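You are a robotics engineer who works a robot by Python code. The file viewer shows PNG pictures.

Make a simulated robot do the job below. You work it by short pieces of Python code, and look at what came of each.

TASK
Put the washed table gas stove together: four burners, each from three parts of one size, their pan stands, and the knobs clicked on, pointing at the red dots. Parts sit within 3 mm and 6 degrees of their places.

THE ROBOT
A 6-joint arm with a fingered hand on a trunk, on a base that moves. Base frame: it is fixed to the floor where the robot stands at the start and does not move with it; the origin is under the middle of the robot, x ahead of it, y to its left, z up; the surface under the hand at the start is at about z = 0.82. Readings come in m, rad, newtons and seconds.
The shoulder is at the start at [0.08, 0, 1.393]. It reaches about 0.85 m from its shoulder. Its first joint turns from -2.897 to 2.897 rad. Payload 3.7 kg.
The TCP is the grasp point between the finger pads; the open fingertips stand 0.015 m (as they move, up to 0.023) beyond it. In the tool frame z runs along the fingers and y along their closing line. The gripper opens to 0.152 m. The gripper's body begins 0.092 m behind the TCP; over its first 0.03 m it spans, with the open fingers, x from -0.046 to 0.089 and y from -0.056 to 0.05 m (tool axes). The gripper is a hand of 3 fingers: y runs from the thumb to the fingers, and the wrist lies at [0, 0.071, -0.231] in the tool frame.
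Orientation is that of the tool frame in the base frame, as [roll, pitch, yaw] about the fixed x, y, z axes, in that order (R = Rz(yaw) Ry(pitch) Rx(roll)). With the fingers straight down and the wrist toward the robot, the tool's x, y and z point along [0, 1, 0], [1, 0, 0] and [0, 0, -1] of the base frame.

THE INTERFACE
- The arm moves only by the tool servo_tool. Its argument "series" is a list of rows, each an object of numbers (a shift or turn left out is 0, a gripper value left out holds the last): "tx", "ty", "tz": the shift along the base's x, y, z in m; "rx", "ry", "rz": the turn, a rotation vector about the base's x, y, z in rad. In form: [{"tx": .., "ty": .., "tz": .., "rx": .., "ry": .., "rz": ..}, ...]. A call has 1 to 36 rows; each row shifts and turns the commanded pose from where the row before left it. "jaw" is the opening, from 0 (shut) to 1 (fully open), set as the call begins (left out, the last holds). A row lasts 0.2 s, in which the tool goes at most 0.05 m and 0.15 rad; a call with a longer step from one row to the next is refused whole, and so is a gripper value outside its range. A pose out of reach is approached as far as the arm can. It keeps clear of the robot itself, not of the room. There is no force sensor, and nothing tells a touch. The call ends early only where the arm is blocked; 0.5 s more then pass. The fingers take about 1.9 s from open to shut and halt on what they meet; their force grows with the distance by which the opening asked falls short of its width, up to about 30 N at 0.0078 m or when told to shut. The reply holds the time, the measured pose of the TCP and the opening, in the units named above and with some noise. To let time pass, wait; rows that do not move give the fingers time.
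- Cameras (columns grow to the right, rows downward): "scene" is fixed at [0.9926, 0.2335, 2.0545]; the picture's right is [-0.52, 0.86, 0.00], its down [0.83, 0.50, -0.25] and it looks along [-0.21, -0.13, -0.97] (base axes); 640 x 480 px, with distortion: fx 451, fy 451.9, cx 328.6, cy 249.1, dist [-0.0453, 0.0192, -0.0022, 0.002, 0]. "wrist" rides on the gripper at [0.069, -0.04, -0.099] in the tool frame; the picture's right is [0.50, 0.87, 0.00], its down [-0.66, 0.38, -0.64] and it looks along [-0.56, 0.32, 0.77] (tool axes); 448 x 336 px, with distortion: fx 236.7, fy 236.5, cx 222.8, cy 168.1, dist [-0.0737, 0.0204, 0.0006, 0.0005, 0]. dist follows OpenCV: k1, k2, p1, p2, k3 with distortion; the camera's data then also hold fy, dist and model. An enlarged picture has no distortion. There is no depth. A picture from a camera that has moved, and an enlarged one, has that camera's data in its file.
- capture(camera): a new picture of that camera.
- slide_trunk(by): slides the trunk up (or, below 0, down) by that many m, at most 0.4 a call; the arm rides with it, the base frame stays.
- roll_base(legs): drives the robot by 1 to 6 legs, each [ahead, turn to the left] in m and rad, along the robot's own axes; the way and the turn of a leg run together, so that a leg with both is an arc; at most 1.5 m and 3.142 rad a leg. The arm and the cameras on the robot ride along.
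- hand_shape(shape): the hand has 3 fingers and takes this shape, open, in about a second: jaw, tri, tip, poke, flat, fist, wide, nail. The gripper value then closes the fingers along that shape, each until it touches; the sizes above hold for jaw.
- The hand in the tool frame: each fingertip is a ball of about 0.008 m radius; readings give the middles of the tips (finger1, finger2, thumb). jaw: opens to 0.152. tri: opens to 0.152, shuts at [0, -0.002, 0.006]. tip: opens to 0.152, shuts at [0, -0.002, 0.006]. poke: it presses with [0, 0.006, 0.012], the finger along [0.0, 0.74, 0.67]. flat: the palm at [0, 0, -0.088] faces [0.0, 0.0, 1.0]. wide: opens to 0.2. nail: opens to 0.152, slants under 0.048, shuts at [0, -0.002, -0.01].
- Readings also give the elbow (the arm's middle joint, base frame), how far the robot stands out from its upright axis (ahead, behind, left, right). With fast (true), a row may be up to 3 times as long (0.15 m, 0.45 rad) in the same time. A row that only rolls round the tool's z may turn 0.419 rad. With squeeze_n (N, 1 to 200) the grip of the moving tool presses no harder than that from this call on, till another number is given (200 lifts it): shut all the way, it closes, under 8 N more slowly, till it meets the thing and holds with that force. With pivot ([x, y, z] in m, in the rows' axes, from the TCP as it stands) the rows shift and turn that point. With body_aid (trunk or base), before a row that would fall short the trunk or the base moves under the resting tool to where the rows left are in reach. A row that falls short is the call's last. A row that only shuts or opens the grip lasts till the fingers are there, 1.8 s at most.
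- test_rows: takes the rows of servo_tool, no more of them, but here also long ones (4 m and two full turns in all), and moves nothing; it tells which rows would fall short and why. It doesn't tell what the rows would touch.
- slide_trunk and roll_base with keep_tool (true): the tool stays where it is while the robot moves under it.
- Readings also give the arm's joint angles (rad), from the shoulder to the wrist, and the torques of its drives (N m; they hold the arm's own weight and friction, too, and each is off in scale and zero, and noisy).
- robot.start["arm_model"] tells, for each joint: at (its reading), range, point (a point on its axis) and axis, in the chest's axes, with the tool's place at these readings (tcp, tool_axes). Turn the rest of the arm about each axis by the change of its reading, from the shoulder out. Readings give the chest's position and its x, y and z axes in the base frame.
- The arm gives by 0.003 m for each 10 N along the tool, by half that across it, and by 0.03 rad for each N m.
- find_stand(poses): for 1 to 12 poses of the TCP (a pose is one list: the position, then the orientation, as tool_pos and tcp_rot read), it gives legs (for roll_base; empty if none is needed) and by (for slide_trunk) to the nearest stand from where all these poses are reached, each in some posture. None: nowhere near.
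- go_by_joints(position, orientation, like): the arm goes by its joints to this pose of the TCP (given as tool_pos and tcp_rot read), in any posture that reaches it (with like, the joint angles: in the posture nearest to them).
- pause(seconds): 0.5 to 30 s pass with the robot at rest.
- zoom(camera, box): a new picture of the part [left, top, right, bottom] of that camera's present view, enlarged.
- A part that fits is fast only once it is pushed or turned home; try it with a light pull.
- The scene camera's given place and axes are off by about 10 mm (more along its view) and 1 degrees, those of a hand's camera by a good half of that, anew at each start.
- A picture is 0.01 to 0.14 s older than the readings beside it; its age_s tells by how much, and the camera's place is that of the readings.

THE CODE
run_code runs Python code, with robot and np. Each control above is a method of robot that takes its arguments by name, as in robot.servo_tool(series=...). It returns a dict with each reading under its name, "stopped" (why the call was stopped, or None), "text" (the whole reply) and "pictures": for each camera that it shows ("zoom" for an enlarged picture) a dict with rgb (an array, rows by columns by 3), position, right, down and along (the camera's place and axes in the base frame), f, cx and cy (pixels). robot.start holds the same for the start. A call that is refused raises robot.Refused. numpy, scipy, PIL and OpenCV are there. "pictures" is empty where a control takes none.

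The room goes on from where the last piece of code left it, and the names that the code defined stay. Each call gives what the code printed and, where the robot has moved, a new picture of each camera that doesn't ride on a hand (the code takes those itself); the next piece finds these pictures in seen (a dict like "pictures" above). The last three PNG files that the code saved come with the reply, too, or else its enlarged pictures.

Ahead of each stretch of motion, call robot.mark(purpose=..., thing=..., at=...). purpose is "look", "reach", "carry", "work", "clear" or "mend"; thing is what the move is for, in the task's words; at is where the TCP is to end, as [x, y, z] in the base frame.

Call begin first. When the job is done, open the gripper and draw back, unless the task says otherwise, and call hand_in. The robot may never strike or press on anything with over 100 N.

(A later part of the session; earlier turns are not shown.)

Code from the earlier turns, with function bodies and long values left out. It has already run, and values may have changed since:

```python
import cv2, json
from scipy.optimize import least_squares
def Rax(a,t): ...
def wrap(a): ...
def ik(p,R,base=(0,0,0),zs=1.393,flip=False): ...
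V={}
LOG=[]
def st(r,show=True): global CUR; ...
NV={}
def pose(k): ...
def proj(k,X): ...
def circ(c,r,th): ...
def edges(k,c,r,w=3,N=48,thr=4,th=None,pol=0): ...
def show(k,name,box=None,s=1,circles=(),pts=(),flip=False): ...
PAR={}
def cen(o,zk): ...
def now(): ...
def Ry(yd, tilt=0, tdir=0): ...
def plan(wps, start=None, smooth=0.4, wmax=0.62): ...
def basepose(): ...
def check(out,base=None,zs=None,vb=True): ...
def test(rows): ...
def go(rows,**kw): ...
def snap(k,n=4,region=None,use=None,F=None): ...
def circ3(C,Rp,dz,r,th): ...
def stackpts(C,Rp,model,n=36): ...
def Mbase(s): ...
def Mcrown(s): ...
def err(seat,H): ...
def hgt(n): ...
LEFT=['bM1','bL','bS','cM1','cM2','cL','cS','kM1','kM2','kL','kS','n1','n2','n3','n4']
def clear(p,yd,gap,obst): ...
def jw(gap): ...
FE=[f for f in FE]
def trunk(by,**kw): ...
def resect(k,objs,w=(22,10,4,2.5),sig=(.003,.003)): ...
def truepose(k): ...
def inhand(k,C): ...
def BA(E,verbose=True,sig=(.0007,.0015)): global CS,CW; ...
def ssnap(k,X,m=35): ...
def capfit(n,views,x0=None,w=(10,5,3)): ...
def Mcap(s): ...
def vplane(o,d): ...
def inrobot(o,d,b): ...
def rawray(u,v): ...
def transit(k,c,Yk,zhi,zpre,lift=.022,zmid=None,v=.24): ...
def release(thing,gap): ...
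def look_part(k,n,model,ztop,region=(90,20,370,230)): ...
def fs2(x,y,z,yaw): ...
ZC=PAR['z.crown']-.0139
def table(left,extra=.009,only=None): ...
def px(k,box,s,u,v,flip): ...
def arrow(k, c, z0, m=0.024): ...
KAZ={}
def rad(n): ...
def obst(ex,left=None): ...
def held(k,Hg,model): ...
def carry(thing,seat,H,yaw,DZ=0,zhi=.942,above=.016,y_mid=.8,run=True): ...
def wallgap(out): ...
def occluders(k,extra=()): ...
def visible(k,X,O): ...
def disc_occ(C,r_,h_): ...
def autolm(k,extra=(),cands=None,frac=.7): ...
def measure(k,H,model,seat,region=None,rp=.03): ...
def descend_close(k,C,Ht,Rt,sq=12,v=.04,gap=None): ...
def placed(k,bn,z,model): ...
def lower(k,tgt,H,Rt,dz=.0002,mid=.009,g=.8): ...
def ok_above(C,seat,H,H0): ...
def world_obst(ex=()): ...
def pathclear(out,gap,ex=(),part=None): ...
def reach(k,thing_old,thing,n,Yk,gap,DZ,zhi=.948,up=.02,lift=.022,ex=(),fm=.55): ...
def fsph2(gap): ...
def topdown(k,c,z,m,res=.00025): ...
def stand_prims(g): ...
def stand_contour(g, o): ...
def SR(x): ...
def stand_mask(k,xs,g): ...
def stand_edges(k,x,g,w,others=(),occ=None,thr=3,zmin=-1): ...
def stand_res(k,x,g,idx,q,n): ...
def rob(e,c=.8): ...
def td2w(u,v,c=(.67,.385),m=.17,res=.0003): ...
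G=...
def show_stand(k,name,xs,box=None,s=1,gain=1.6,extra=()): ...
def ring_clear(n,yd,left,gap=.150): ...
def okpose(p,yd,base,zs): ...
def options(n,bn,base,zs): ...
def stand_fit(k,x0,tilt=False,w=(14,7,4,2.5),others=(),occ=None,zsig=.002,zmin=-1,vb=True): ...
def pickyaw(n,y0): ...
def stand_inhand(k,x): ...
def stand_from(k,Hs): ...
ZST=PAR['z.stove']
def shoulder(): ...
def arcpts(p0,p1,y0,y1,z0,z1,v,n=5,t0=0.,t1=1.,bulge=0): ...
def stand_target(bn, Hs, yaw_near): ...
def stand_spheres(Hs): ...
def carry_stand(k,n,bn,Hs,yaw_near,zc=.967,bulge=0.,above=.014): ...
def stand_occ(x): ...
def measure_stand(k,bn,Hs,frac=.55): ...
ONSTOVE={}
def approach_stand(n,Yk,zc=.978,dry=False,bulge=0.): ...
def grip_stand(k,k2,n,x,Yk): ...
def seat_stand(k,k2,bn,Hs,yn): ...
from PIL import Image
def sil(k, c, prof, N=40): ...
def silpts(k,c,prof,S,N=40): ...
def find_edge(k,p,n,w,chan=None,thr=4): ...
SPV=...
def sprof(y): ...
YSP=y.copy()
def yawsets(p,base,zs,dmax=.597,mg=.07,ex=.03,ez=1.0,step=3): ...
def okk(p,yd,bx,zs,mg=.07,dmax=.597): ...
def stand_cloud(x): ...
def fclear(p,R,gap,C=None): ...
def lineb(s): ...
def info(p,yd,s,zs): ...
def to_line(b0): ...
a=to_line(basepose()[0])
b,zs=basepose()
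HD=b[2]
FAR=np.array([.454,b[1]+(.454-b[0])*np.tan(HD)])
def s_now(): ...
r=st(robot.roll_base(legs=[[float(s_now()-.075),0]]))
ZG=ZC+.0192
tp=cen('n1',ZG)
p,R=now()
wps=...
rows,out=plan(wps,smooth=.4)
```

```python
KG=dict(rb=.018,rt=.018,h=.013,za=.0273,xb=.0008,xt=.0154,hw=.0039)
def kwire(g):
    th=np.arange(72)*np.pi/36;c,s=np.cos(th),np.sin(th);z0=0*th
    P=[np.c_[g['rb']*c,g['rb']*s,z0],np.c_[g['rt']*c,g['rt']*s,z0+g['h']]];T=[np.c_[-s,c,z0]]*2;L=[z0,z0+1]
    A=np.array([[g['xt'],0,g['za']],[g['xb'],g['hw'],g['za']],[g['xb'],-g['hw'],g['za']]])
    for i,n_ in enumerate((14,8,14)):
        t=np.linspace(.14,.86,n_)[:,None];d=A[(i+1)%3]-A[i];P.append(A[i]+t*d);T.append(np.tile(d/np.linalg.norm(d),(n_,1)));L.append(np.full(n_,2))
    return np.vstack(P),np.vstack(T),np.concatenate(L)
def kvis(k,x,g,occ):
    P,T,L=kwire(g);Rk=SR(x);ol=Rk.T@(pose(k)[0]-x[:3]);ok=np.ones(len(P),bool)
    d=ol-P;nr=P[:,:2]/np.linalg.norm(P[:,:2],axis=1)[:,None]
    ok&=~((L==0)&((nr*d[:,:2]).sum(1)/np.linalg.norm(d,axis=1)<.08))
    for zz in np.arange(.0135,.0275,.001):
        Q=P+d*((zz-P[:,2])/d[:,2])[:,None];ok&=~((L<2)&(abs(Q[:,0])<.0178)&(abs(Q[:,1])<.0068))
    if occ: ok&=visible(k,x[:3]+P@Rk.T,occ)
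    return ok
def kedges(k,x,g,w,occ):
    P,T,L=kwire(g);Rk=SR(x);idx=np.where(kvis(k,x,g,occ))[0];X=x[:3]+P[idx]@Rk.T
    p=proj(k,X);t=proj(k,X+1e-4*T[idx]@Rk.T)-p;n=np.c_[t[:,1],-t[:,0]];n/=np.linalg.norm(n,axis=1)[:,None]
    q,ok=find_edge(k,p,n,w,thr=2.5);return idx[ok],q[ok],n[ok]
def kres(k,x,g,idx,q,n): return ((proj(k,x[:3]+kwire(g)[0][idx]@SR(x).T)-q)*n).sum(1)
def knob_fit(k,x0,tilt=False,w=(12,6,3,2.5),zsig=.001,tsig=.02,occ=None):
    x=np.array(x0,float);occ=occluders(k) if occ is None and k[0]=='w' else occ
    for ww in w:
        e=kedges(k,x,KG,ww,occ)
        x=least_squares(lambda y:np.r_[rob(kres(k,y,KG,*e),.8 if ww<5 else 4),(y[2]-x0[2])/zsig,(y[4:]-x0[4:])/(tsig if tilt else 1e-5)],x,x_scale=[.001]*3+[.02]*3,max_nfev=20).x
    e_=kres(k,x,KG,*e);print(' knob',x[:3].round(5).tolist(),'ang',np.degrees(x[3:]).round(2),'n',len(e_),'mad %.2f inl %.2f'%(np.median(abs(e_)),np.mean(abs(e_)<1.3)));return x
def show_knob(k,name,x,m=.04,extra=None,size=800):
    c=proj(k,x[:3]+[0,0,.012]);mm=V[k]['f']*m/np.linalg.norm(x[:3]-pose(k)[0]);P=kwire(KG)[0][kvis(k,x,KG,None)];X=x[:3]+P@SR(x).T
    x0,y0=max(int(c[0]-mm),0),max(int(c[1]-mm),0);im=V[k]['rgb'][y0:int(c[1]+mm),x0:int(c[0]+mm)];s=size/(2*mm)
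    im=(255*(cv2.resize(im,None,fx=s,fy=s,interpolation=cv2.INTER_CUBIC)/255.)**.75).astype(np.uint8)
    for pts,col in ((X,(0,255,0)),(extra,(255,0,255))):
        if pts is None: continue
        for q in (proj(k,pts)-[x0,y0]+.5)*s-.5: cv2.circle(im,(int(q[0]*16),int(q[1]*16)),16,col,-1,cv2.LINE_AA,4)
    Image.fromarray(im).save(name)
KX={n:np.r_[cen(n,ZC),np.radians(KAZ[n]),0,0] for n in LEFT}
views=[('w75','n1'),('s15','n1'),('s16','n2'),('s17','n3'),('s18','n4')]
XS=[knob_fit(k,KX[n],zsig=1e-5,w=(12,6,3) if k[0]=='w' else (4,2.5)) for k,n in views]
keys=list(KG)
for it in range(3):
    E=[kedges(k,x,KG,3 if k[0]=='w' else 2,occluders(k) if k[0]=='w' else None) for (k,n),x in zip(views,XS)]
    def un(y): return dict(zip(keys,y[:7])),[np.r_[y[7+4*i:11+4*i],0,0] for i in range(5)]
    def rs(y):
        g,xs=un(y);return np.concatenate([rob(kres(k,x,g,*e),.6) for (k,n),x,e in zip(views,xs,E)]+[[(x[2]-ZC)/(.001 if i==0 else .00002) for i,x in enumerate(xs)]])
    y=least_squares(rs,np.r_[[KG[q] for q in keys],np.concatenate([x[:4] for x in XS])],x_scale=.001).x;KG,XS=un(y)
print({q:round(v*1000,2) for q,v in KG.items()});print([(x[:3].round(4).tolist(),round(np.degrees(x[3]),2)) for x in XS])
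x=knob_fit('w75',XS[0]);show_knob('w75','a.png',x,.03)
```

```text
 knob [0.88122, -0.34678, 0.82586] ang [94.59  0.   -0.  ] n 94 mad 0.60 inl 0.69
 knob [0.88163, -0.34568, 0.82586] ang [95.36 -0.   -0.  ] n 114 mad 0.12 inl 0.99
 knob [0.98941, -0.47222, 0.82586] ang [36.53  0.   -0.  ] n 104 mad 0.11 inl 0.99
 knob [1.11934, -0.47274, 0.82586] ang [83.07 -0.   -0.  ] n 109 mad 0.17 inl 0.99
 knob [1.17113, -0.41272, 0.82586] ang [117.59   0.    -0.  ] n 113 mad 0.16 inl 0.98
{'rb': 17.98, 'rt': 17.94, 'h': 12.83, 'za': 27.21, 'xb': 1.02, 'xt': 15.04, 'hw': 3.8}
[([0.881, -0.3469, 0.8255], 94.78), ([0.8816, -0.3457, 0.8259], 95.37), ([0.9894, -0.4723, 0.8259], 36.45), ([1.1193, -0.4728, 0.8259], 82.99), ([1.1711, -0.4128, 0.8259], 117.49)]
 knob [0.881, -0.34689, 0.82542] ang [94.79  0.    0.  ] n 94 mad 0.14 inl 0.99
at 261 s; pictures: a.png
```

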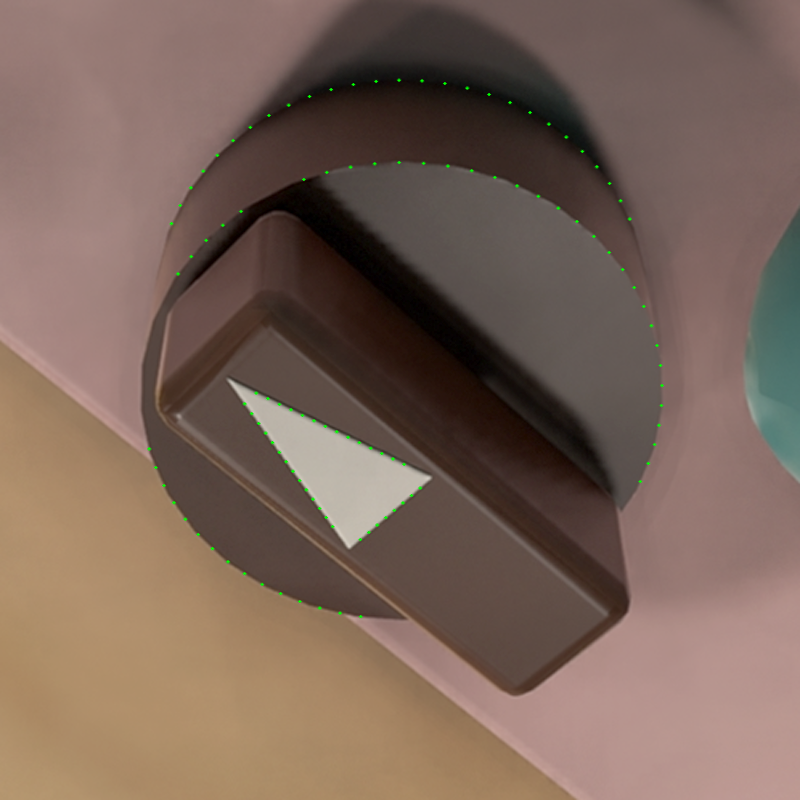

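```python
for (k,n),x_ in zip(views[1:],XS[1:]): KX[n]=x_.copy();KAZ[n]=np.degrees(x_[3])
def grip_knob(k,k2,x,Yk,sq=22):
    descend_close(k,x[:3],[0,0,.0194],Ry(Yk),sq=sq,v=.04)
    snap(k2,6,region=(150,70,300,210),use=set())
    H0=(np.array([0,0,.0194]),Ry(Yk).T@SR(x))
    x2=knob_fit(k2,stand_from(k2,H0),tilt=True,w=(16,8,4,2.5),zsig=.002);Hk=stand_inhand(k2,x2);print(Hk[0],'tilt in hand',np.degrees(Hk[1][:2,2]).round(2));show_knob(k2,'a.png',x2,.045)
    return x2,Hk
x,Hk=grip_knob('w75','w76',x,20)
```

```text
rows 5 unreach [] min margin 0.10 dmax 0.595 elbow zmin 1.164 elbow ahead min 0.302 max dq 0.06 q end [-0.0226  0.664   0.      0.6377  0.5077 -1.7866  0.8171]
t 262.4 tcp [ 0.8807 -0.346   0.8455] rpy [179.97   0.    20.15] read [0.8794, -0.3456, 0.8452] gap 0.0584 chest z 1.4259 q [-0.023, 0.654, 0.0, 0.653, 0.51, -1.789, 0.819] stopped None
[0.21, 16.54, 0.72, 4.23, 0.49, -0.19, 0.04]
t 264.1 tcp [ 0.8805 -0.3448  0.844 ] rpy [179.98   0.01  20.12] read [0.8802, -0.345, 0.8432] gap 0.0287 chest z 1.4259 q [-0.024, 0.656, 0.0, 0.646, 0.51, -1.787, 0.815] stopped None
[[0.0221, 0.0117, 0.0061], [-0.0198, 0.0115, 0.0052], [0.0002, -0.0188, 0.0063]] [0.42, 16.66, 0.81, 4.06, 0.49, -0.07, 0.02]
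 knob [0.88178, -0.34839, 0.82594] ang [97.87 -0.24  1.17] n 61 mad 0.08 inl 1.00
[-0.      0.0038  0.0181] tilt in hand [1.18 0.19]
at 264 s; pictures: scene, a.png
```

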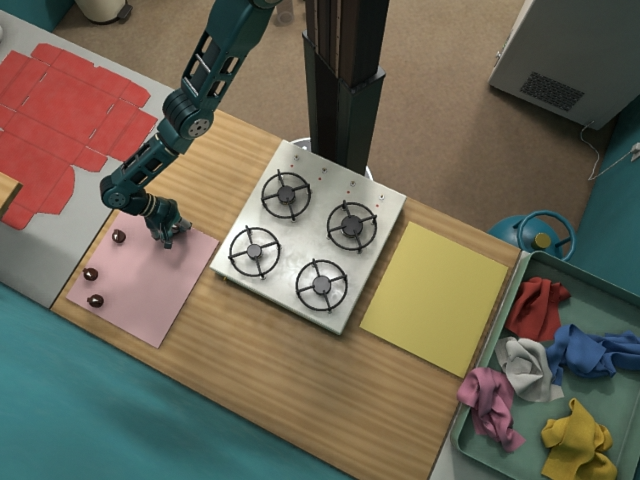

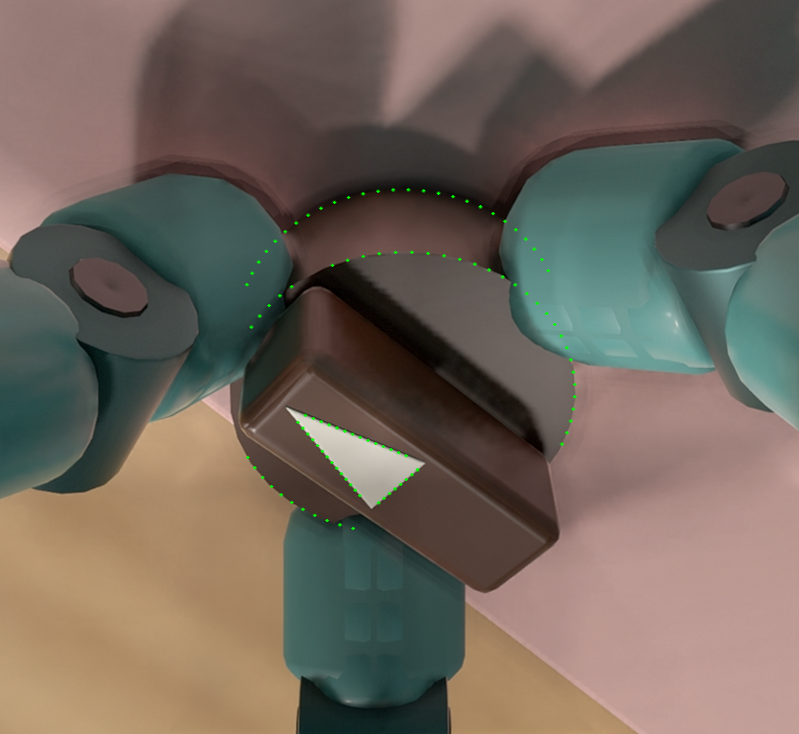

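```python
last=None
for r in LOG:
    g=r['finger_gap']
    if last is None or abs(g-last)>.0025:
        F=np.array(r['fingertips']);print(r['t'],g,np.hypot(F[:,0],F[:,1]).round(4),F[:,2],r['tool_pos'])
    last=g
ssnap('s19',cen('n1',ZC+.02),m=22);show('s19','a.png',s=3)
im=V['w76']['rgb'];Image.fromarray((255*(im/255.)**.6).astype(np.uint8)).save('b.png')
```

```text
2.1 0.1519 [0.0838 0.0845 0.0839] [0.0065 0.0056 0.006 ] [0.5942, 0.0839, 1.0286]
8.0 0.0673 [0.0415 0.0416 0.0425] [0.0059 0.0056 0.0054] [0.9127, -0.2561, 0.9146]
12.1 0.0446 [0.033  0.0312 0.028 ] [0.0056 0.0051 0.0061] [0.9246, -0.2645, 0.8452]
18.6 0.058 [0.038  0.0373 0.0369] [0.0055 0.0061 0.0063] [0.6519, -0.1012, 0.8984]
25.8 0.0439 [0.0312 0.0313 0.0285] [0.0066 0.0059 0.0058] [1.0114, -0.41, 0.8432]
26.8 0.0398 [0.0288 0.0287 0.0258] [0.0052 0.0055 0.0054] [1.0122, -0.4109, 0.8748]
33.0 0.059 [0.0383 0.0381 0.0384] [0.006  0.0066 0.0074] [0.6529, -0.1023, 0.9126]
38.1 0.0449 [0.0333 0.0312 0.0307] [0.0055 0.0053 0.0071] [0.9971, -0.2576, 0.8445]
45.2 0.0592 [0.0385 0.0377 0.0378] [0.0067 0.0055 0.0059] [0.6513, -0.1022, 0.9235]
51.0 0.046 [0.0296 0.0311 0.0313] [0.0058 0.0054 0.0061] [0.9086, -0.4547, 0.8446]
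63.0 0.0571 [0.037  0.037  0.0373] [0.0071 0.0059 0.0062] [0.8182, 0.1088, 0.899]
74.3 0.0407 [0.0288 0.0278 0.0264] [0.0065 0.0044 0.0056] [1.1642, -0.3137, 0.8441]
82.5 0.0588 [0.0387 0.0379 0.0378] [0.0062 0.0057 0.0057] [0.8164, 0.1104, 0.914]
89.6 0.0494 [0.0302 0.0308 0.0355] [0.0056 0.0057 0.0066] [1.1518, -0.227, 0.8435]
97.9 0.0674 [0.0416 0.0422 0.0423] [0.006  0.0059 0.0058] [0.8173, 0.107, 0.9228]
104.3 0.0536 [0.0358 0.0341 0.0339] [0.0063 0.0058 0.0059] [1.0887, -0.3999, 0.8451]
111.6 0.0672 [0.0418 0.0415 0.0424] [0.0061 0.0059 0.0066] [0.6372, 0.0956, 0.898]
117.3 0.0509 [0.0347 0.0339 0.0332] [0.0062 0.006  0.0064] [1.089, -0.3237, 0.8448]
118.8 0.0374 [0.0256 0.0257 0.0239] [0.0053 0.0051 0.0047] [1.0888, -0.324, 0.8445]
124.3 0.0502 [0.0317 0.0322 0.0335] [0.0065 0.006  0.0062] [0.8333, -0.0895, 0.8976]
130.1 0.0334 [0.0235 0.0229 0.0231] [0.0053 0.0052 0.0047] [1.015, -0.3185, 0.8447]
136.0 0.0671 [0.0412 0.0418 0.0405] [0.0058 0.0063 0.0062] [0.8306, -0.0912, 0.9157]
141.7 0.0506 [0.0324 0.0323 0.0315] [0.0061 0.0059 0.0063] [1.0803, -0.2556, 0.8438]
148.6 0.0699 [0.0422 0.0425 0.0429] [0.0056 0.0065 0.0059] [0.6371, 0.0948, 0.915]
155.3 0.0555 [0.0358 0.0332 0.0351] [0.0061 0.0064 0.0058] [0.9426, -0.3399, 0.8426]
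162.1 0.0666 [0.0415 0.0407 0.0407] [0.0059 0.0067 0.0056] [0.6368, 0.0938, 0.9226]
169.5 0.0469 [0.0319 0.0312 0.0322] [0.0048 0.0062 0.0058] [1.0542, -0.4807, 0.8427]
170.8 0.0372 [0.025  0.0253 0.0264] [0.0062 0.005  0.0057] [1.0527, -0.4818, 0.8433]
177.3 0.0525 [0.0355 0.0358 0.0347] [0.0071 0.0057 0.0078] [0.8304, -0.0916, 0.9211]
189.6 0.15 [0.083  0.0835 0.083 ] [0.0058 0.0057 0.0062] [0.5812, 0.4599, 0.8863]
192.7 0.1302 [0.0713 0.0743 0.0727] [0.0056 0.006  0.0075] [0.5804, 0.4592, 0.8579]
200.6 0.1514 [0.0821 0.0845 0.0836] [0.0065 0.006  0.0061] [0.6523, -0.104, 0.9104]
207.1 0.1311 [0.0709 0.073  0.0747] [0.0073 0.0069 0.0069] [0.7603, 0.3171, 0.857]
213.9 0.15 [0.083  0.0838 0.0835] [0.0062 0.006  0.0059] [0.83, -0.0902, 0.9089]
221.0 0.1297 [0.0726 0.0708 0.073 ] [0.0073 0.0059 0.0063] [0.5909, 0.306, 0.8562]
226.9 0.15 [0.0836 0.0831 0.083 ] [0.0057 0.0057 0.0057] [0.6366, 0.0961, 0.9083]
233.4 0.1298 [0.0712 0.0729 0.0743] [0.0064 0.0051 0.0068] [0.7498, 0.471, 0.858]
239.9 0.1499 [0.083  0.0831 0.083 ] [0.0067 0.0062 0.0063] [0.8152, 0.1082, 0.9095]
260.8 0.0585 [0.0345 0.0346 0.0384] [0.0059 0.0055 0.0062] [0.8785, -0.3451, 0.8683]
264.1 0.0287 [0.025  0.0229 0.0188] [0.0061 0.0052 0.0063] [0.8802, -0.345, 0.8432]
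at 264 s; pictures: a.png, b.png
```

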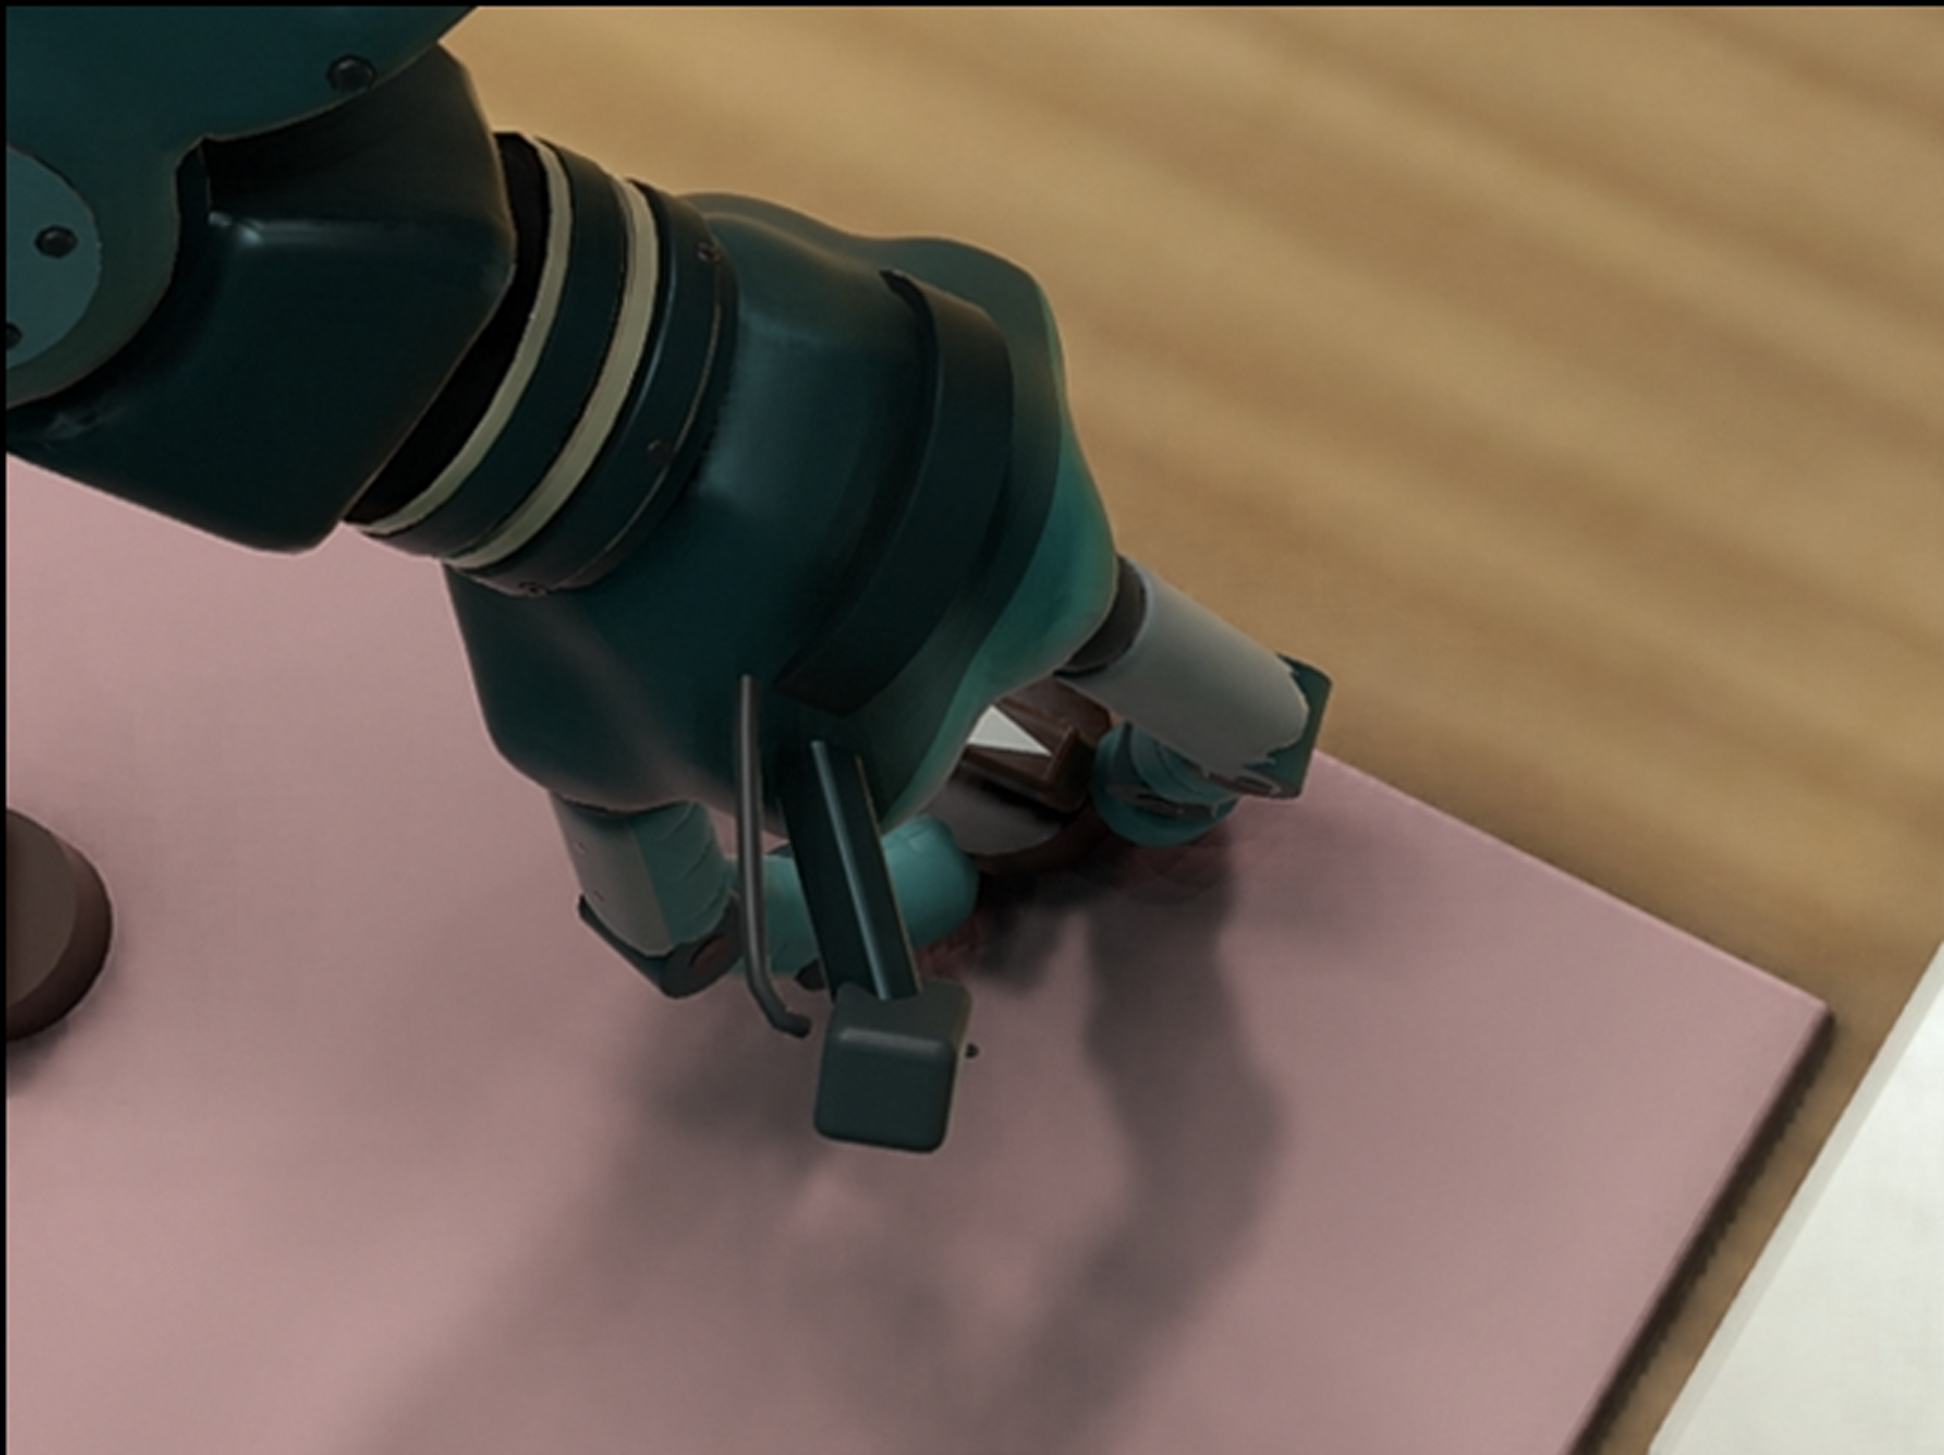

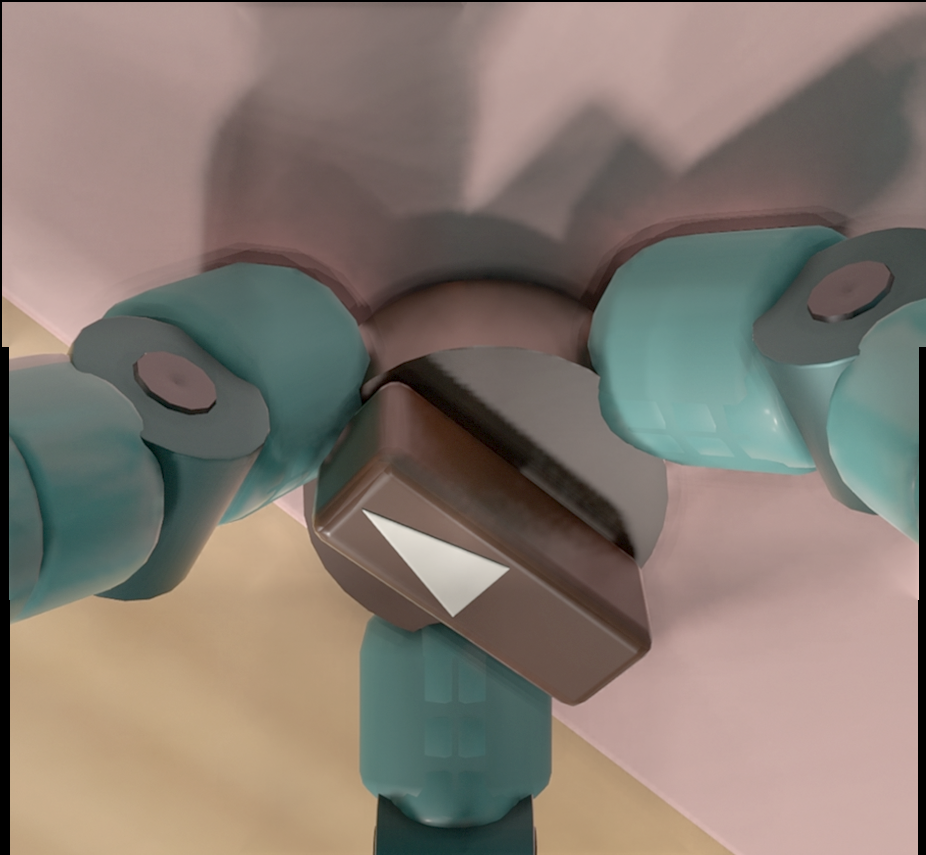

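```python
def knob_target(sp,Hk,zb=.002):
    Rt=Rax([0,0,1],np.radians(4.4))@Hk[1].T;y=np.degrees(np.arctan2(Rt[1,0],Rt[0,0]))
    return cen(sp,ZST+zb)-Rt@Hk[0],Rt,y
tp,Rt,y1=knob_target('sp2',Hk);print(tp,y1)
robot.mark(purpose='carry',thing='knob',at=[float(a_) for a_ in tp])
p,R=now();rows,out=plan([(p+[0,0,.016],Ry(16),.04)],start=(p,R),smooth=.2);r=go(rows);print(r['fingertips'])
def inhand_knob(k,Hk,w=(12,6,3,2.5)):
    snap(k,6,region=(150,70,300,210),use=set())
    x2=knob_fit(k,stand_from(k,Hk),tilt=True,w=w,zsig=.002,tsig=.05);H2=stand_inhand(k,x2)
    print(' in hand',(H2[0]*1000).round(2),'tilt',np.degrees(H2[1][:2,2]).round(2),'az',np.degrees(np.arctan2(H2[1][1,0],H2[1][0,0])).round(2));show_knob(k,'a.png',x2,.045);return x2,H2
print((Hk[0]*1000).round(2),np.degrees(np.arctan2(Hk[1][1,0],Hk[1][0,0])).round(2))
x,Hk=inhand_knob('w77',Hk)
```

```text
[ 0.5309 -0.0578  0.8979] -73.34443421839225
t 265.1 tcp [ 0.8816 -0.3457  0.8615] rpy [179.97   0.01  15.85] read [0.8812, -0.3437, 0.8595] gap 0.0287 chest z 1.4259 q [-0.016, 0.604, 0.0, 0.813, 0.552, -1.854, 0.934] stopped None
[[0.0221, 0.0117, 0.0061], [-0.0207, 0.0116, 0.0047], [0.0002, -0.0188, 0.0063]]
[-0.03  3.79 18.08] -77.75
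 knob [0.88259, -0.34924, 0.84335] ang [93.65 -0.06  1.15] n 75 mad 0.11 inl 0.97
 in hand [-0.03  3.68 18.19] tilt [1.11 0.28] az -77.8
at 265 s; pictures: scene, a.png
```

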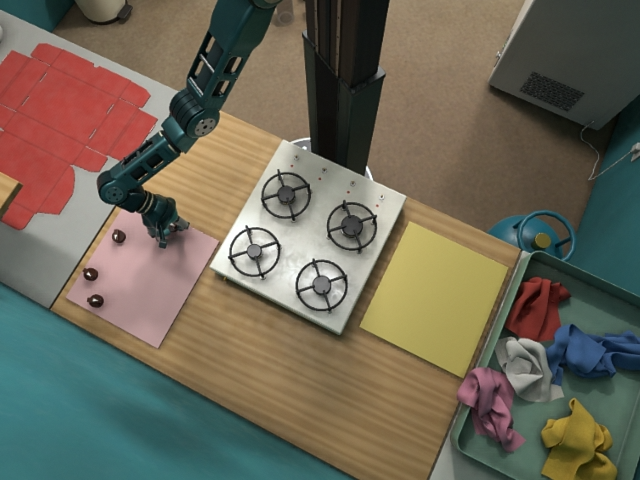

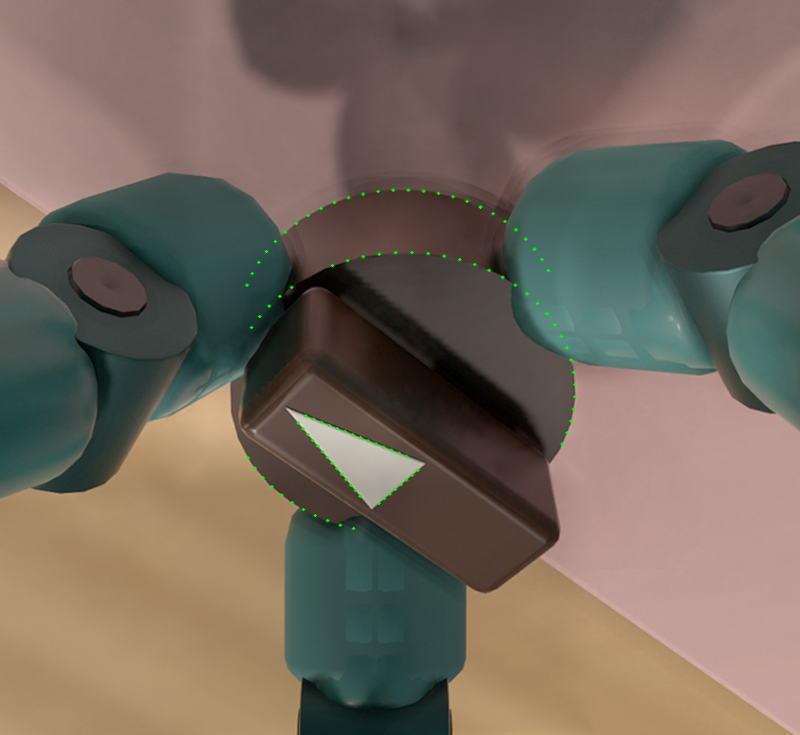

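```python
def okpose(p,R,s,zs):
    r=ik(p,R,lineb(s),zs)
    return None if r is None else 's %.2f zs %.3f: mg %.2f d %.3f q6 %.2f q7 %.2f elbow z %.2f'%(s,zs,r[1],r[3],r[0][5],r[0][6],r[2][2])
tp,Rt,y1=knob_target('sp2',Hk);zs=basepose()[1];print(tp,y1,'finger clear',fclear(tp,Rt,.03),fclear(tp,Rt,.046))
for s_ in (.40,.42,.44,.46,.48): print(okpose(tp-[0,0,.005],Rt,s_,zs),'|',okpose(tp+[0,0,.075],Rt,s_,zs))
def knob_spheres(Hk): return [np.r_[Hk[0]+Hk[1]@np.array([.012*np.cos(a),.012*np.sin(a),.006]),.0075] for a in np.arange(8)*np.pi/4]
S_PL=.45;back=S_PL-s_now();e_=np.array([np.cos(HD),np.sin(HD),0])
pc_=np.r_[tp[:2],.972]+back*e_;p,R=now();print(back,pc_)
wps=[(np.r_[p[:2]+.05*(pc_-p)[:2],.90],Ry(2),.14),(np.r_[p[:2]+.35*(pc_-p)[:2],.955],Ry(-30),.16),(pc_,Rt,.16)]
rows,out=plan(wps,smooth=.5,wmax=.7);check(out);test(rows);LEFT.remove('n1');print(pathclear(out,.03,part=knob_spheres(Hk)),pathclear([(pc_,Rt),(pc_-back*e_*.3,Rt),(pc_-back*e_*.6,Rt),(pc_-back*e_,Rt)],.03,part=knob_spheres(Hk)))
```

```text
[ 0.5309 -0.0579  0.898 ] -73.39503888345182 finger clear 0.011294689991210426 0.010402953753218664
s 0.40 zs 1.426: mg 0.08 d 0.428 q6 -1.17 q7 2.92 elbow z 1.09 | s 0.40 zs 1.426: mg 0.04 d 0.376 q6 -1.47 q7 2.96 elbow z 1.09
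s 0.42 zs 1.426: mg 0.11 d 0.441 q6 -1.16 q7 2.89 elbow z 1.09 | s 0.42 zs 1.426: mg 0.07 d 0.390 q6 -1.46 q7 2.93 elbow z 1.09
s 0.44 zs 1.426: mg 0.14 d 0.454 q6 -1.15 q7 2.86 elbow z 1.09 | s 0.44 zs 1.426: mg 0.10 d 0.405 q6 -1.44 q7 2.91 elbow z 1.10
s 0.46 zs 1.426: mg 0.17 d 0.468 q6 -1.14 q7 2.83 elbow z 1.10 | s 0.46 zs 1.426: mg 0.12 d 0.421 q6 -1.42 q7 2.88 elbow z 1.10
s 0.48 zs 1.426: mg 0.20 d 0.482 q6 -1.12 q7 2.80 elbow z 1.10 | s 0.48 zs 1.426: mg 0.14 d 0.436 q6 -1.40 q7 2.86 elbow z 1.11
0.37759880510599136 [ 0.8768 -0.2092  0.972 ]
rows 14 unreach [] min margin 0.11 dmax 0.582 elbow zmin 1.099 elbow ahead min 0.176 max dq 0.18 q end [-0.4282  0.2094  0.      1.8973  0.1614 -1.4306  2.8937]
TEST every row is in reach
fingertips at the last pose, as now bent (base frame): [[0.87, -0.232, 0.964], [0.858, -0.192, 0.965], [0.893, -0.203, 0.964]]
(0.0363, 'stS') (0.0183, 'stM1')
at 265 s; pictures: scene
```

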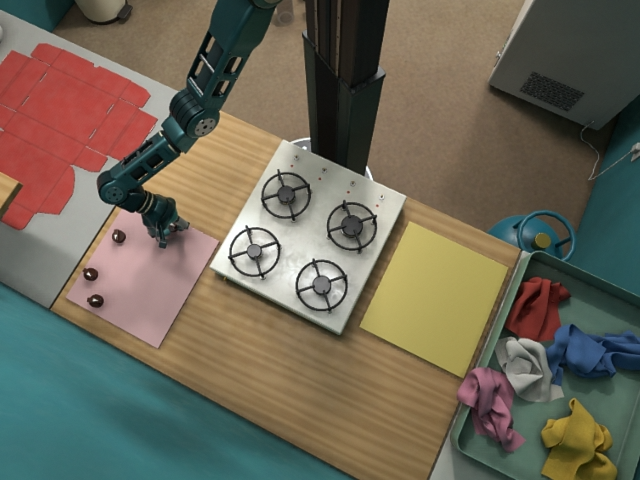

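```python
S_PL=.44;back=S_PL-s_now()
pc_=np.r_[tp[:2],.978]+back*e_;p,R=now()
wps=[(np.r_[p[:2]+.05*(pc_-p)[:2],.90],Ry(2),.14),(np.r_[p[:2]+.35*(pc_-p)[:2],.958],Ry(-30),.16),(pc_,Rt,.16)]
rows,out=plan(wps,smooth=.5,wmax=.7);check(out)
robot.mark(purpose='carry',thing='knob',at=[float(a_) for a_ in tp]);r=go(rows)
if not r['stopped']:
    r=st(robot.roll_base(legs=[[-float(back),0]]));print(basepose(),s_now(),now()[0],tp)
    snap('w78',use=set());show('w78','b.png',s=.6,circles=[(cen(n,ZST+.002),.008) for n in SPV]+[(cen('d%d'%i,ZST),.004) for i in (1,2,3,4)])
    x,Hk=inhand_knob('w79',Hk)
```

```text
rows 14 unreach [] min margin 0.09 dmax 0.582 elbow zmin 1.098 elbow ahead min 0.170 max dq 0.18 q end [-0.4405  0.1923  0.      1.9466  0.153  -1.4608  2.9091]
t 268.4 tcp [ 0.8675 -0.2039  0.9778] rpy [179.78  -1.08 -73.32] read [0.8667, -0.2031, 0.9764] gap 0.0285 chest z 1.4259 q [-0.442, 0.185, 0.0, 1.95, 0.152, -1.454, 2.908] stopped None
t 271.4 pos [0.5322, -0.0582, 0.9761] rot [179.85  -1.2  -73.22] gap 0.0285 base [0.0513, -0.0504, -0.418] chest z 1.4263 q [-0.442, 0.185, 0.0, 1.95, 0.154, -1.454, 2.906] stopped None
((0.0527, -0.0515, -0.4131376142557763), 1.4263) 0.4379937952401687 [ 0.534  -0.0592  0.9781] [ 0.5309 -0.0579  0.898 ]
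 knob [0.53025, -0.06069, 0.95981] ang [ 4.91 -0.39 -0.2 ] n 75 mad 0.16 inl 1.00
 in hand [-0.01  3.94 18.35] tilt [0.68 0.3 ] az -78.15
at 271 s; pictures: scene, b.png, a.png
```

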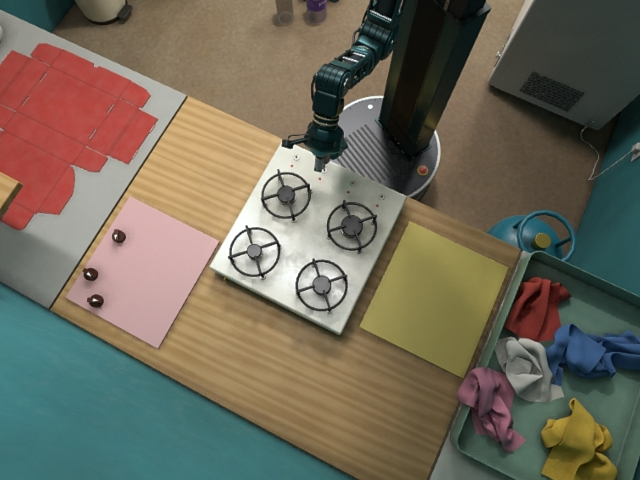

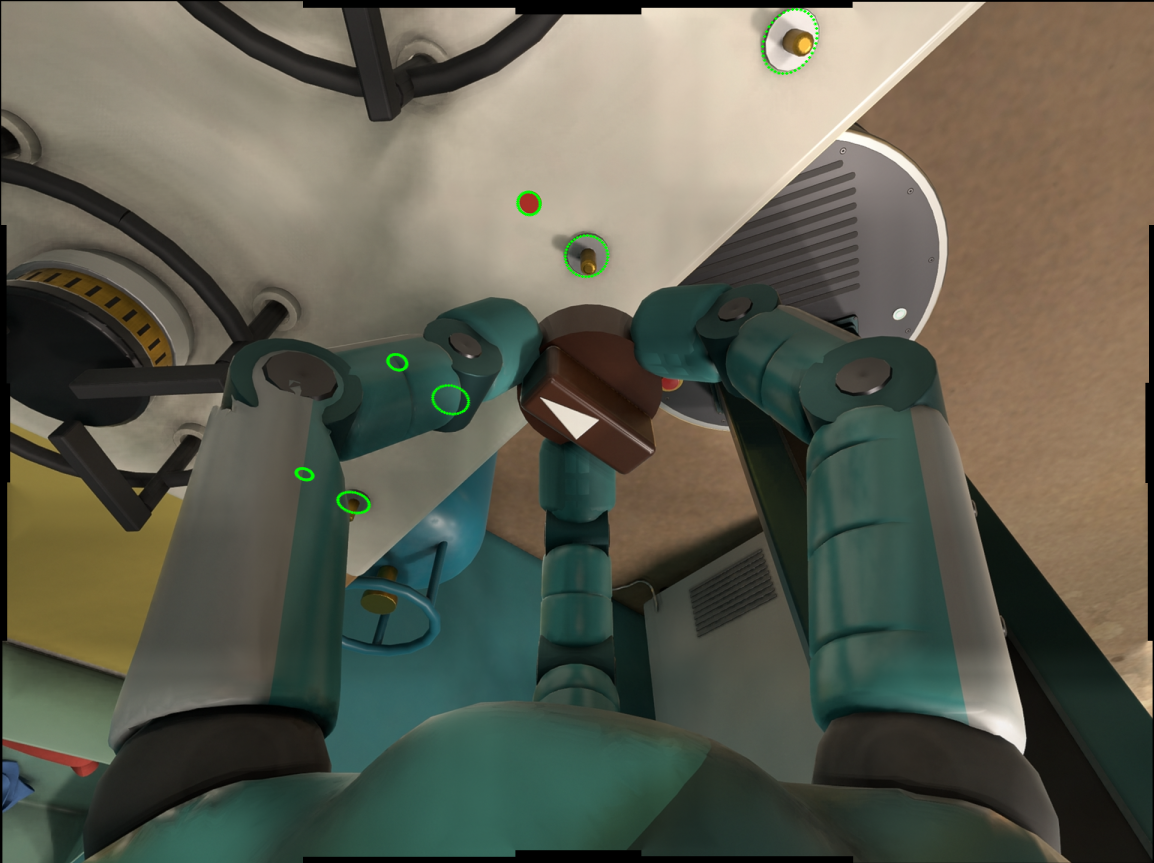

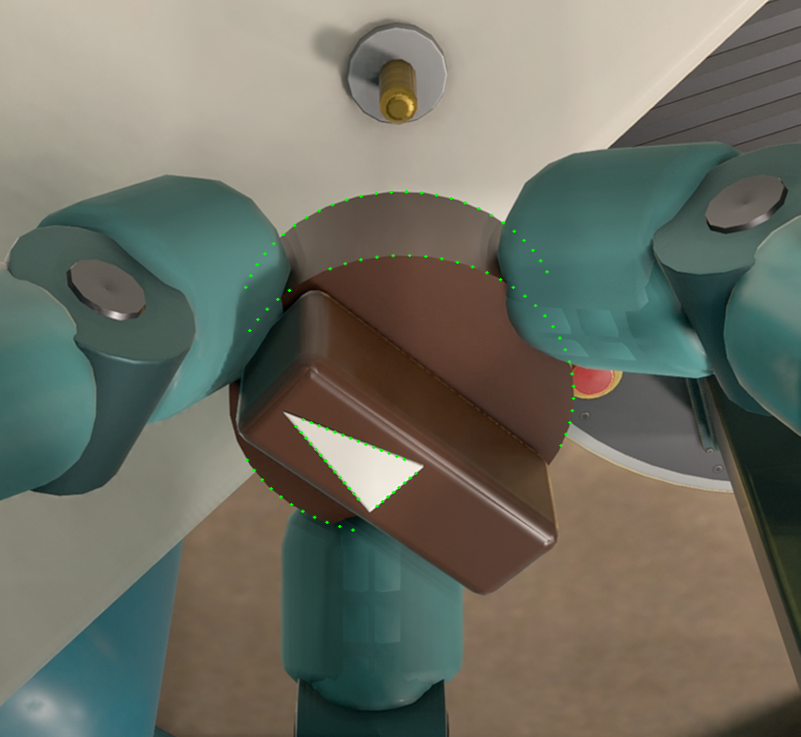

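```python
PAR['z.spw']=ZST+.002;PAR['r.spw']=.0079
FE2=[f for f in FE if f[0][0]=='d' or (f[0][:-1] in ('M1','M2','L','S') and f[0][-1] in 'abcd')]+[(n,'z.spw','r.spw',0) for n in SPV]
print([f for f in FE2][:8])
KON={}
def knob_occ(x):
    Rk=SR(x);return [(x[:3]+Rk@np.array([.0125*np.cos(a),.0125*np.sin(a),z_]),.007) for a in np.arange(20)*np.pi/10 for z_ in(.0035,.009)]+[(x[:3]+Rk@np.array([t,0,z_]),.008) for t in np.linspace(-.011,.011,6) for z_ in (.008,.015,.022)]
def resect_all(k,xk=None,stands=('M1','L'),w=(14,7,4,2.5),usest=True,sig=(.0015,.002)):
    NV[k]=NV.get(k,np.zeros(6))
    ex0=[o for x_ in list(KON.values())+([xk] if xk is not None else []) for o in knob_occ(x_)]
    pins=[(cen(n,ZST+z_),.0036) for n in SPV if n not in KON for z_ in np.arange(.003,.0125,.0015)]
    for ww in w:
        O0=occluders(k,ex0);O=O0+pins+[o for m in stands for o in stand_occ(ONSTOVE[m])];E=[];EP=[];ES=[];o,Rc=pose(k)
        for f in FE2:
            if f[0] in KON or np.linalg.norm(cen(f[0],f[1])-o)>.3: continue
            th=np.arange(48)*np.pi/24;th=th[visible(k,circ(cen(f[0],f[1]),PAR[f[2]],th),O)]
            e=edges(k,cen(f[0],f[1]),PAR[f[2]],w=ww if f[0][0]!='s' else min(ww,4),pol=f[3],th=th) if len(th)>5 else None
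            if e is not None and (f[0][0]!='s' or ww<5):E.append((f,*e))
        Hh,Ww=V[k]['rgb'].shape[:2]
        for n in SPV:
            c=cen(n,ZST+.01)
            if n in KON or ((c-o)@Rc)[2]<.05: continue
            S=sil(k,c,sprof(YSP));p,P3=silpts(k,c,sprof(YSP),S);ok=(p[:,0]>25)&(p[:,0]<Ww-25)&(p[:,1]>25)&(p[:,1]<Hh-25)&(P3[:,2]>ZST+.004)&visible(k,P3,O0)
            if ok.sum()<6: continue
            S=S[ok];q,ok=find_edge(k,p[ok],S[:,3:],ww,chan=(0,0,1),thr=2);EP.append((n,S[ok],q[ok]))
        if usest:
            for m in stands:
                try:
                    e=stand_edges(k,ONSTOVE[m],G,ww,(),O0,zmin=.012)
                    if len(e[0])>10: ES.append((m,e))
                except Exception as err: pass
        def parts():
            return [((proj(k,circ(cen(f[0],f[1]),PAR[f[2]],th))-q)*n_).sum(1) for f,th,q,n_ in E]+[((silpts(k,cen(n,0),sprof(YSP),S)[0]-q)*S[:,3:]).sum(1) for n,S,q in EP]+[.5*stand_res(k,ONSTOVE[m],G,*e) for m,e in ES]
        def rs(y): NV[k]=y;return np.r_[rob(np.concatenate(parts()),.8 if ww<5 else 4),y/np.array([sig[0]]*3+[sig[1]]*3)]
        s=least_squares(rs,NV[k],x_scale=.001);rs(s.x)
    o,Rc=pose(k);print(' resect',k,'shift mm',(Rc@s.x[:3]*1000).round(2),'rot mrad',(Rc@s.x[3:]*1000).round(2),[(n,len(e),round(float(np.median(abs(e))),2)) for n,e in zip([e[0][0] for e in E]+['pin'+e[0] for e in EP]+['st'+e[0] for e in ES],parts()) if len(e)])
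    return np.vstack([circ(cen(f[0],f[1]),PAR[f[2]],th[::2]) for f,th,q,n_ in E])
resect_all('w78',stand_from('w78',Hk),usest=False)
for m in ('M1','L'):
    x_=stand_fit('w78',ONSTOVE[m],w=(5,2.5),zsig=.0003,occ=occluders('w78',knob_occ(stand_from('w78',Hk))),zmin=.012);print(m,((x_-ONSTOVE[m])*1000).round(2))
n0=NV['w78'].copy();p0=truepose('w78')[0];resect_all('w78',stand_from('w78',Hk));print((truepose('w78')[0]-p0)*1000)
xk=knob_fit('w78',stand_from('w78',Hk),tilt=True,w=(5,2.5));print(stand_inhand('w78',xk)[0],(xk[:3]-cen('sp2',ZST))*1000)
```

```text
[('d1', 'z.stove', 'r.dot', 1), ('d2', 'z.stove', 'r.dot', 1), ('d3', 'z.stove', 'r.dot', 1), ('d4', 'z.stove', 'r.dot', 1), ('M1a', 'z.sock', 'r.sock', 1), ('M1b', 'z.sock', 'r.sock', 1), ('M1c', 'z.sock', 'r.sock', 1), ('M1d', 'z.sock', 'r.sock', 1)]
 resect w78 shift mm [-0.01  0.71 -0.5 ] rot mrad [ 0.15  0.04 -0.07] [('d2', 48, 0.21), ('M1b', 8, 0.15), ('La', 16, 0.27), ('Ld', 14, 0.12), ('sp1', 40, 1.29), ('sp2', 42, 0.3), ('pinsp1', 34, 0.23), ('pinsp2', 32, 0.14), ('pinsp4', 16, 0.62)]
 stand [ 0.6551 -0.1049  0.8792] ang [-130.78   -0.      0.  ] n 53 mad 0.76 inl 0.83
M1 [ 0.05  0.06 -0.01  1.54 -0.38  0.22]
 stand [0.6386 0.0947 0.8794] ang [-40.31  -0.    -0.  ] n 43 mad 0.43 inl 1.00
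L [-0.14 -0.18 -0.05  5.29 -0.45  0.86]
 resect w78 shift mm [-0.    0.64 -0.49] rot mrad [ 0.49  0.04 -0.09] [('d2', 48, 0.19), ('M1b', 8, 0.15), ('La', 16, 0.4), ('Ld', 14, 0.31), ('sp1', 40, 1.3), ('sp2', 42, 0.3), ('pinsp1', 34, 0.23), ('pinsp2', 32, 0.13), ('pinsp4', 17, 0.7), ('stM1', 52, 0.33), ('stL', 44, 0.27)]
[ 0.0036 -0.0368  0.0308]
 knob [0.53022, -0.05994, 0.95926] ang [ 4.82 -0.35 -0.18] n 76 mad 0.18 inl 1.00
[-0.0001  0.004   0.0184] [ 2.8851 -0.6907 81.4387]
at 271 s; pictures: none, as the robot has not moved
```

```python
def measure_knob(k,sp,Hk,region=(60,0,400,260)):
    snap(k,4,region=region,use=set());xk=stand_from(k,Hk)
    lm=resect_all(k,xk);xk=knob_fit(k,stand_from(k,Hk),tilt=True,w=(10,5,2.5),zsig=.002,tsig=.04);H2=stand_inhand(k,xk)
    er=xk[:3]-cen(sp,ZST);print(' in hand',(H2[0]*1000).round(2),'tilt',np.degrees(H2[1][:2,2]).round(2),'| knob-spindle mm',(er*1000).round(2),'az err %.2f'%(np.degrees(wrap(xk[3]))-4.4),'| tcp',truepose(k)[0])
    show_knob(k,'a.png',xk,.075,extra=np.vstack([lm,circ(cen(sp,ZST+.002),.008,np.arange(16)*np.pi/8)]),size=1000);return xk,H2,er
Hk=stand_inhand('w78',xk);tp,Rt,y1=knob_target('sp2',Hk,.019);p,R=truepose('w78')
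rows,out=plan([(tp+[0,0,.025],Rt,.09),(tp,None,.05)],start=(p,R),smooth=.4);check(out);print(min(fclear(a_,b_,.03) for a_,b_ in out))
go(rows)
xk,Hk,er=measure_knob('w80','sp2',Hk)
```

```text
rows 7 unreach [] min margin 0.10 dmax 0.439 elbow zmin 1.093 elbow ahead min 0.152 max dq 0.05 q end [-0.4393  0.1314  0.      1.7768  0.1648 -1.234   2.8782]
0.015611980529088142
t 273.2 tcp [ 0.5296 -0.0579  0.9153] rpy [179.62  -0.54 -73.74] read [0.5283, -0.057, 0.9131] gap 0.0288 chest z 1.4263 q [-0.438, 0.122, 0.0, 1.784, 0.164, -1.234, 2.878] stopped None
 resect w80 shift mm [ 0.78 -0.48 -0.52] rot mrad [ 0.7   0.3  -0.39] [('d2', 48, 0.42), ('M1b', 9, 0.23), ('sp1', 29, 1.16), ('sp3', 39, 0.63), ('pinsp1', 46, 0.73), ('pinsp3', 46, 0.44), ('stM1', 33, 0.31)]
 knob [0.5266, -0.05951, 0.89654] ang [4.41 0.11 0.15] n 73 mad 0.20 inl 1.00
 in hand [-0.06  3.84 18.36] tilt [0.64 0.27] | knob-spindle mm [-0.74 -0.26 18.71] az err 0.01 | tcp [ 0.5304 -0.0583  0.9149]
at 273 s; pictures: scene, a.png
```

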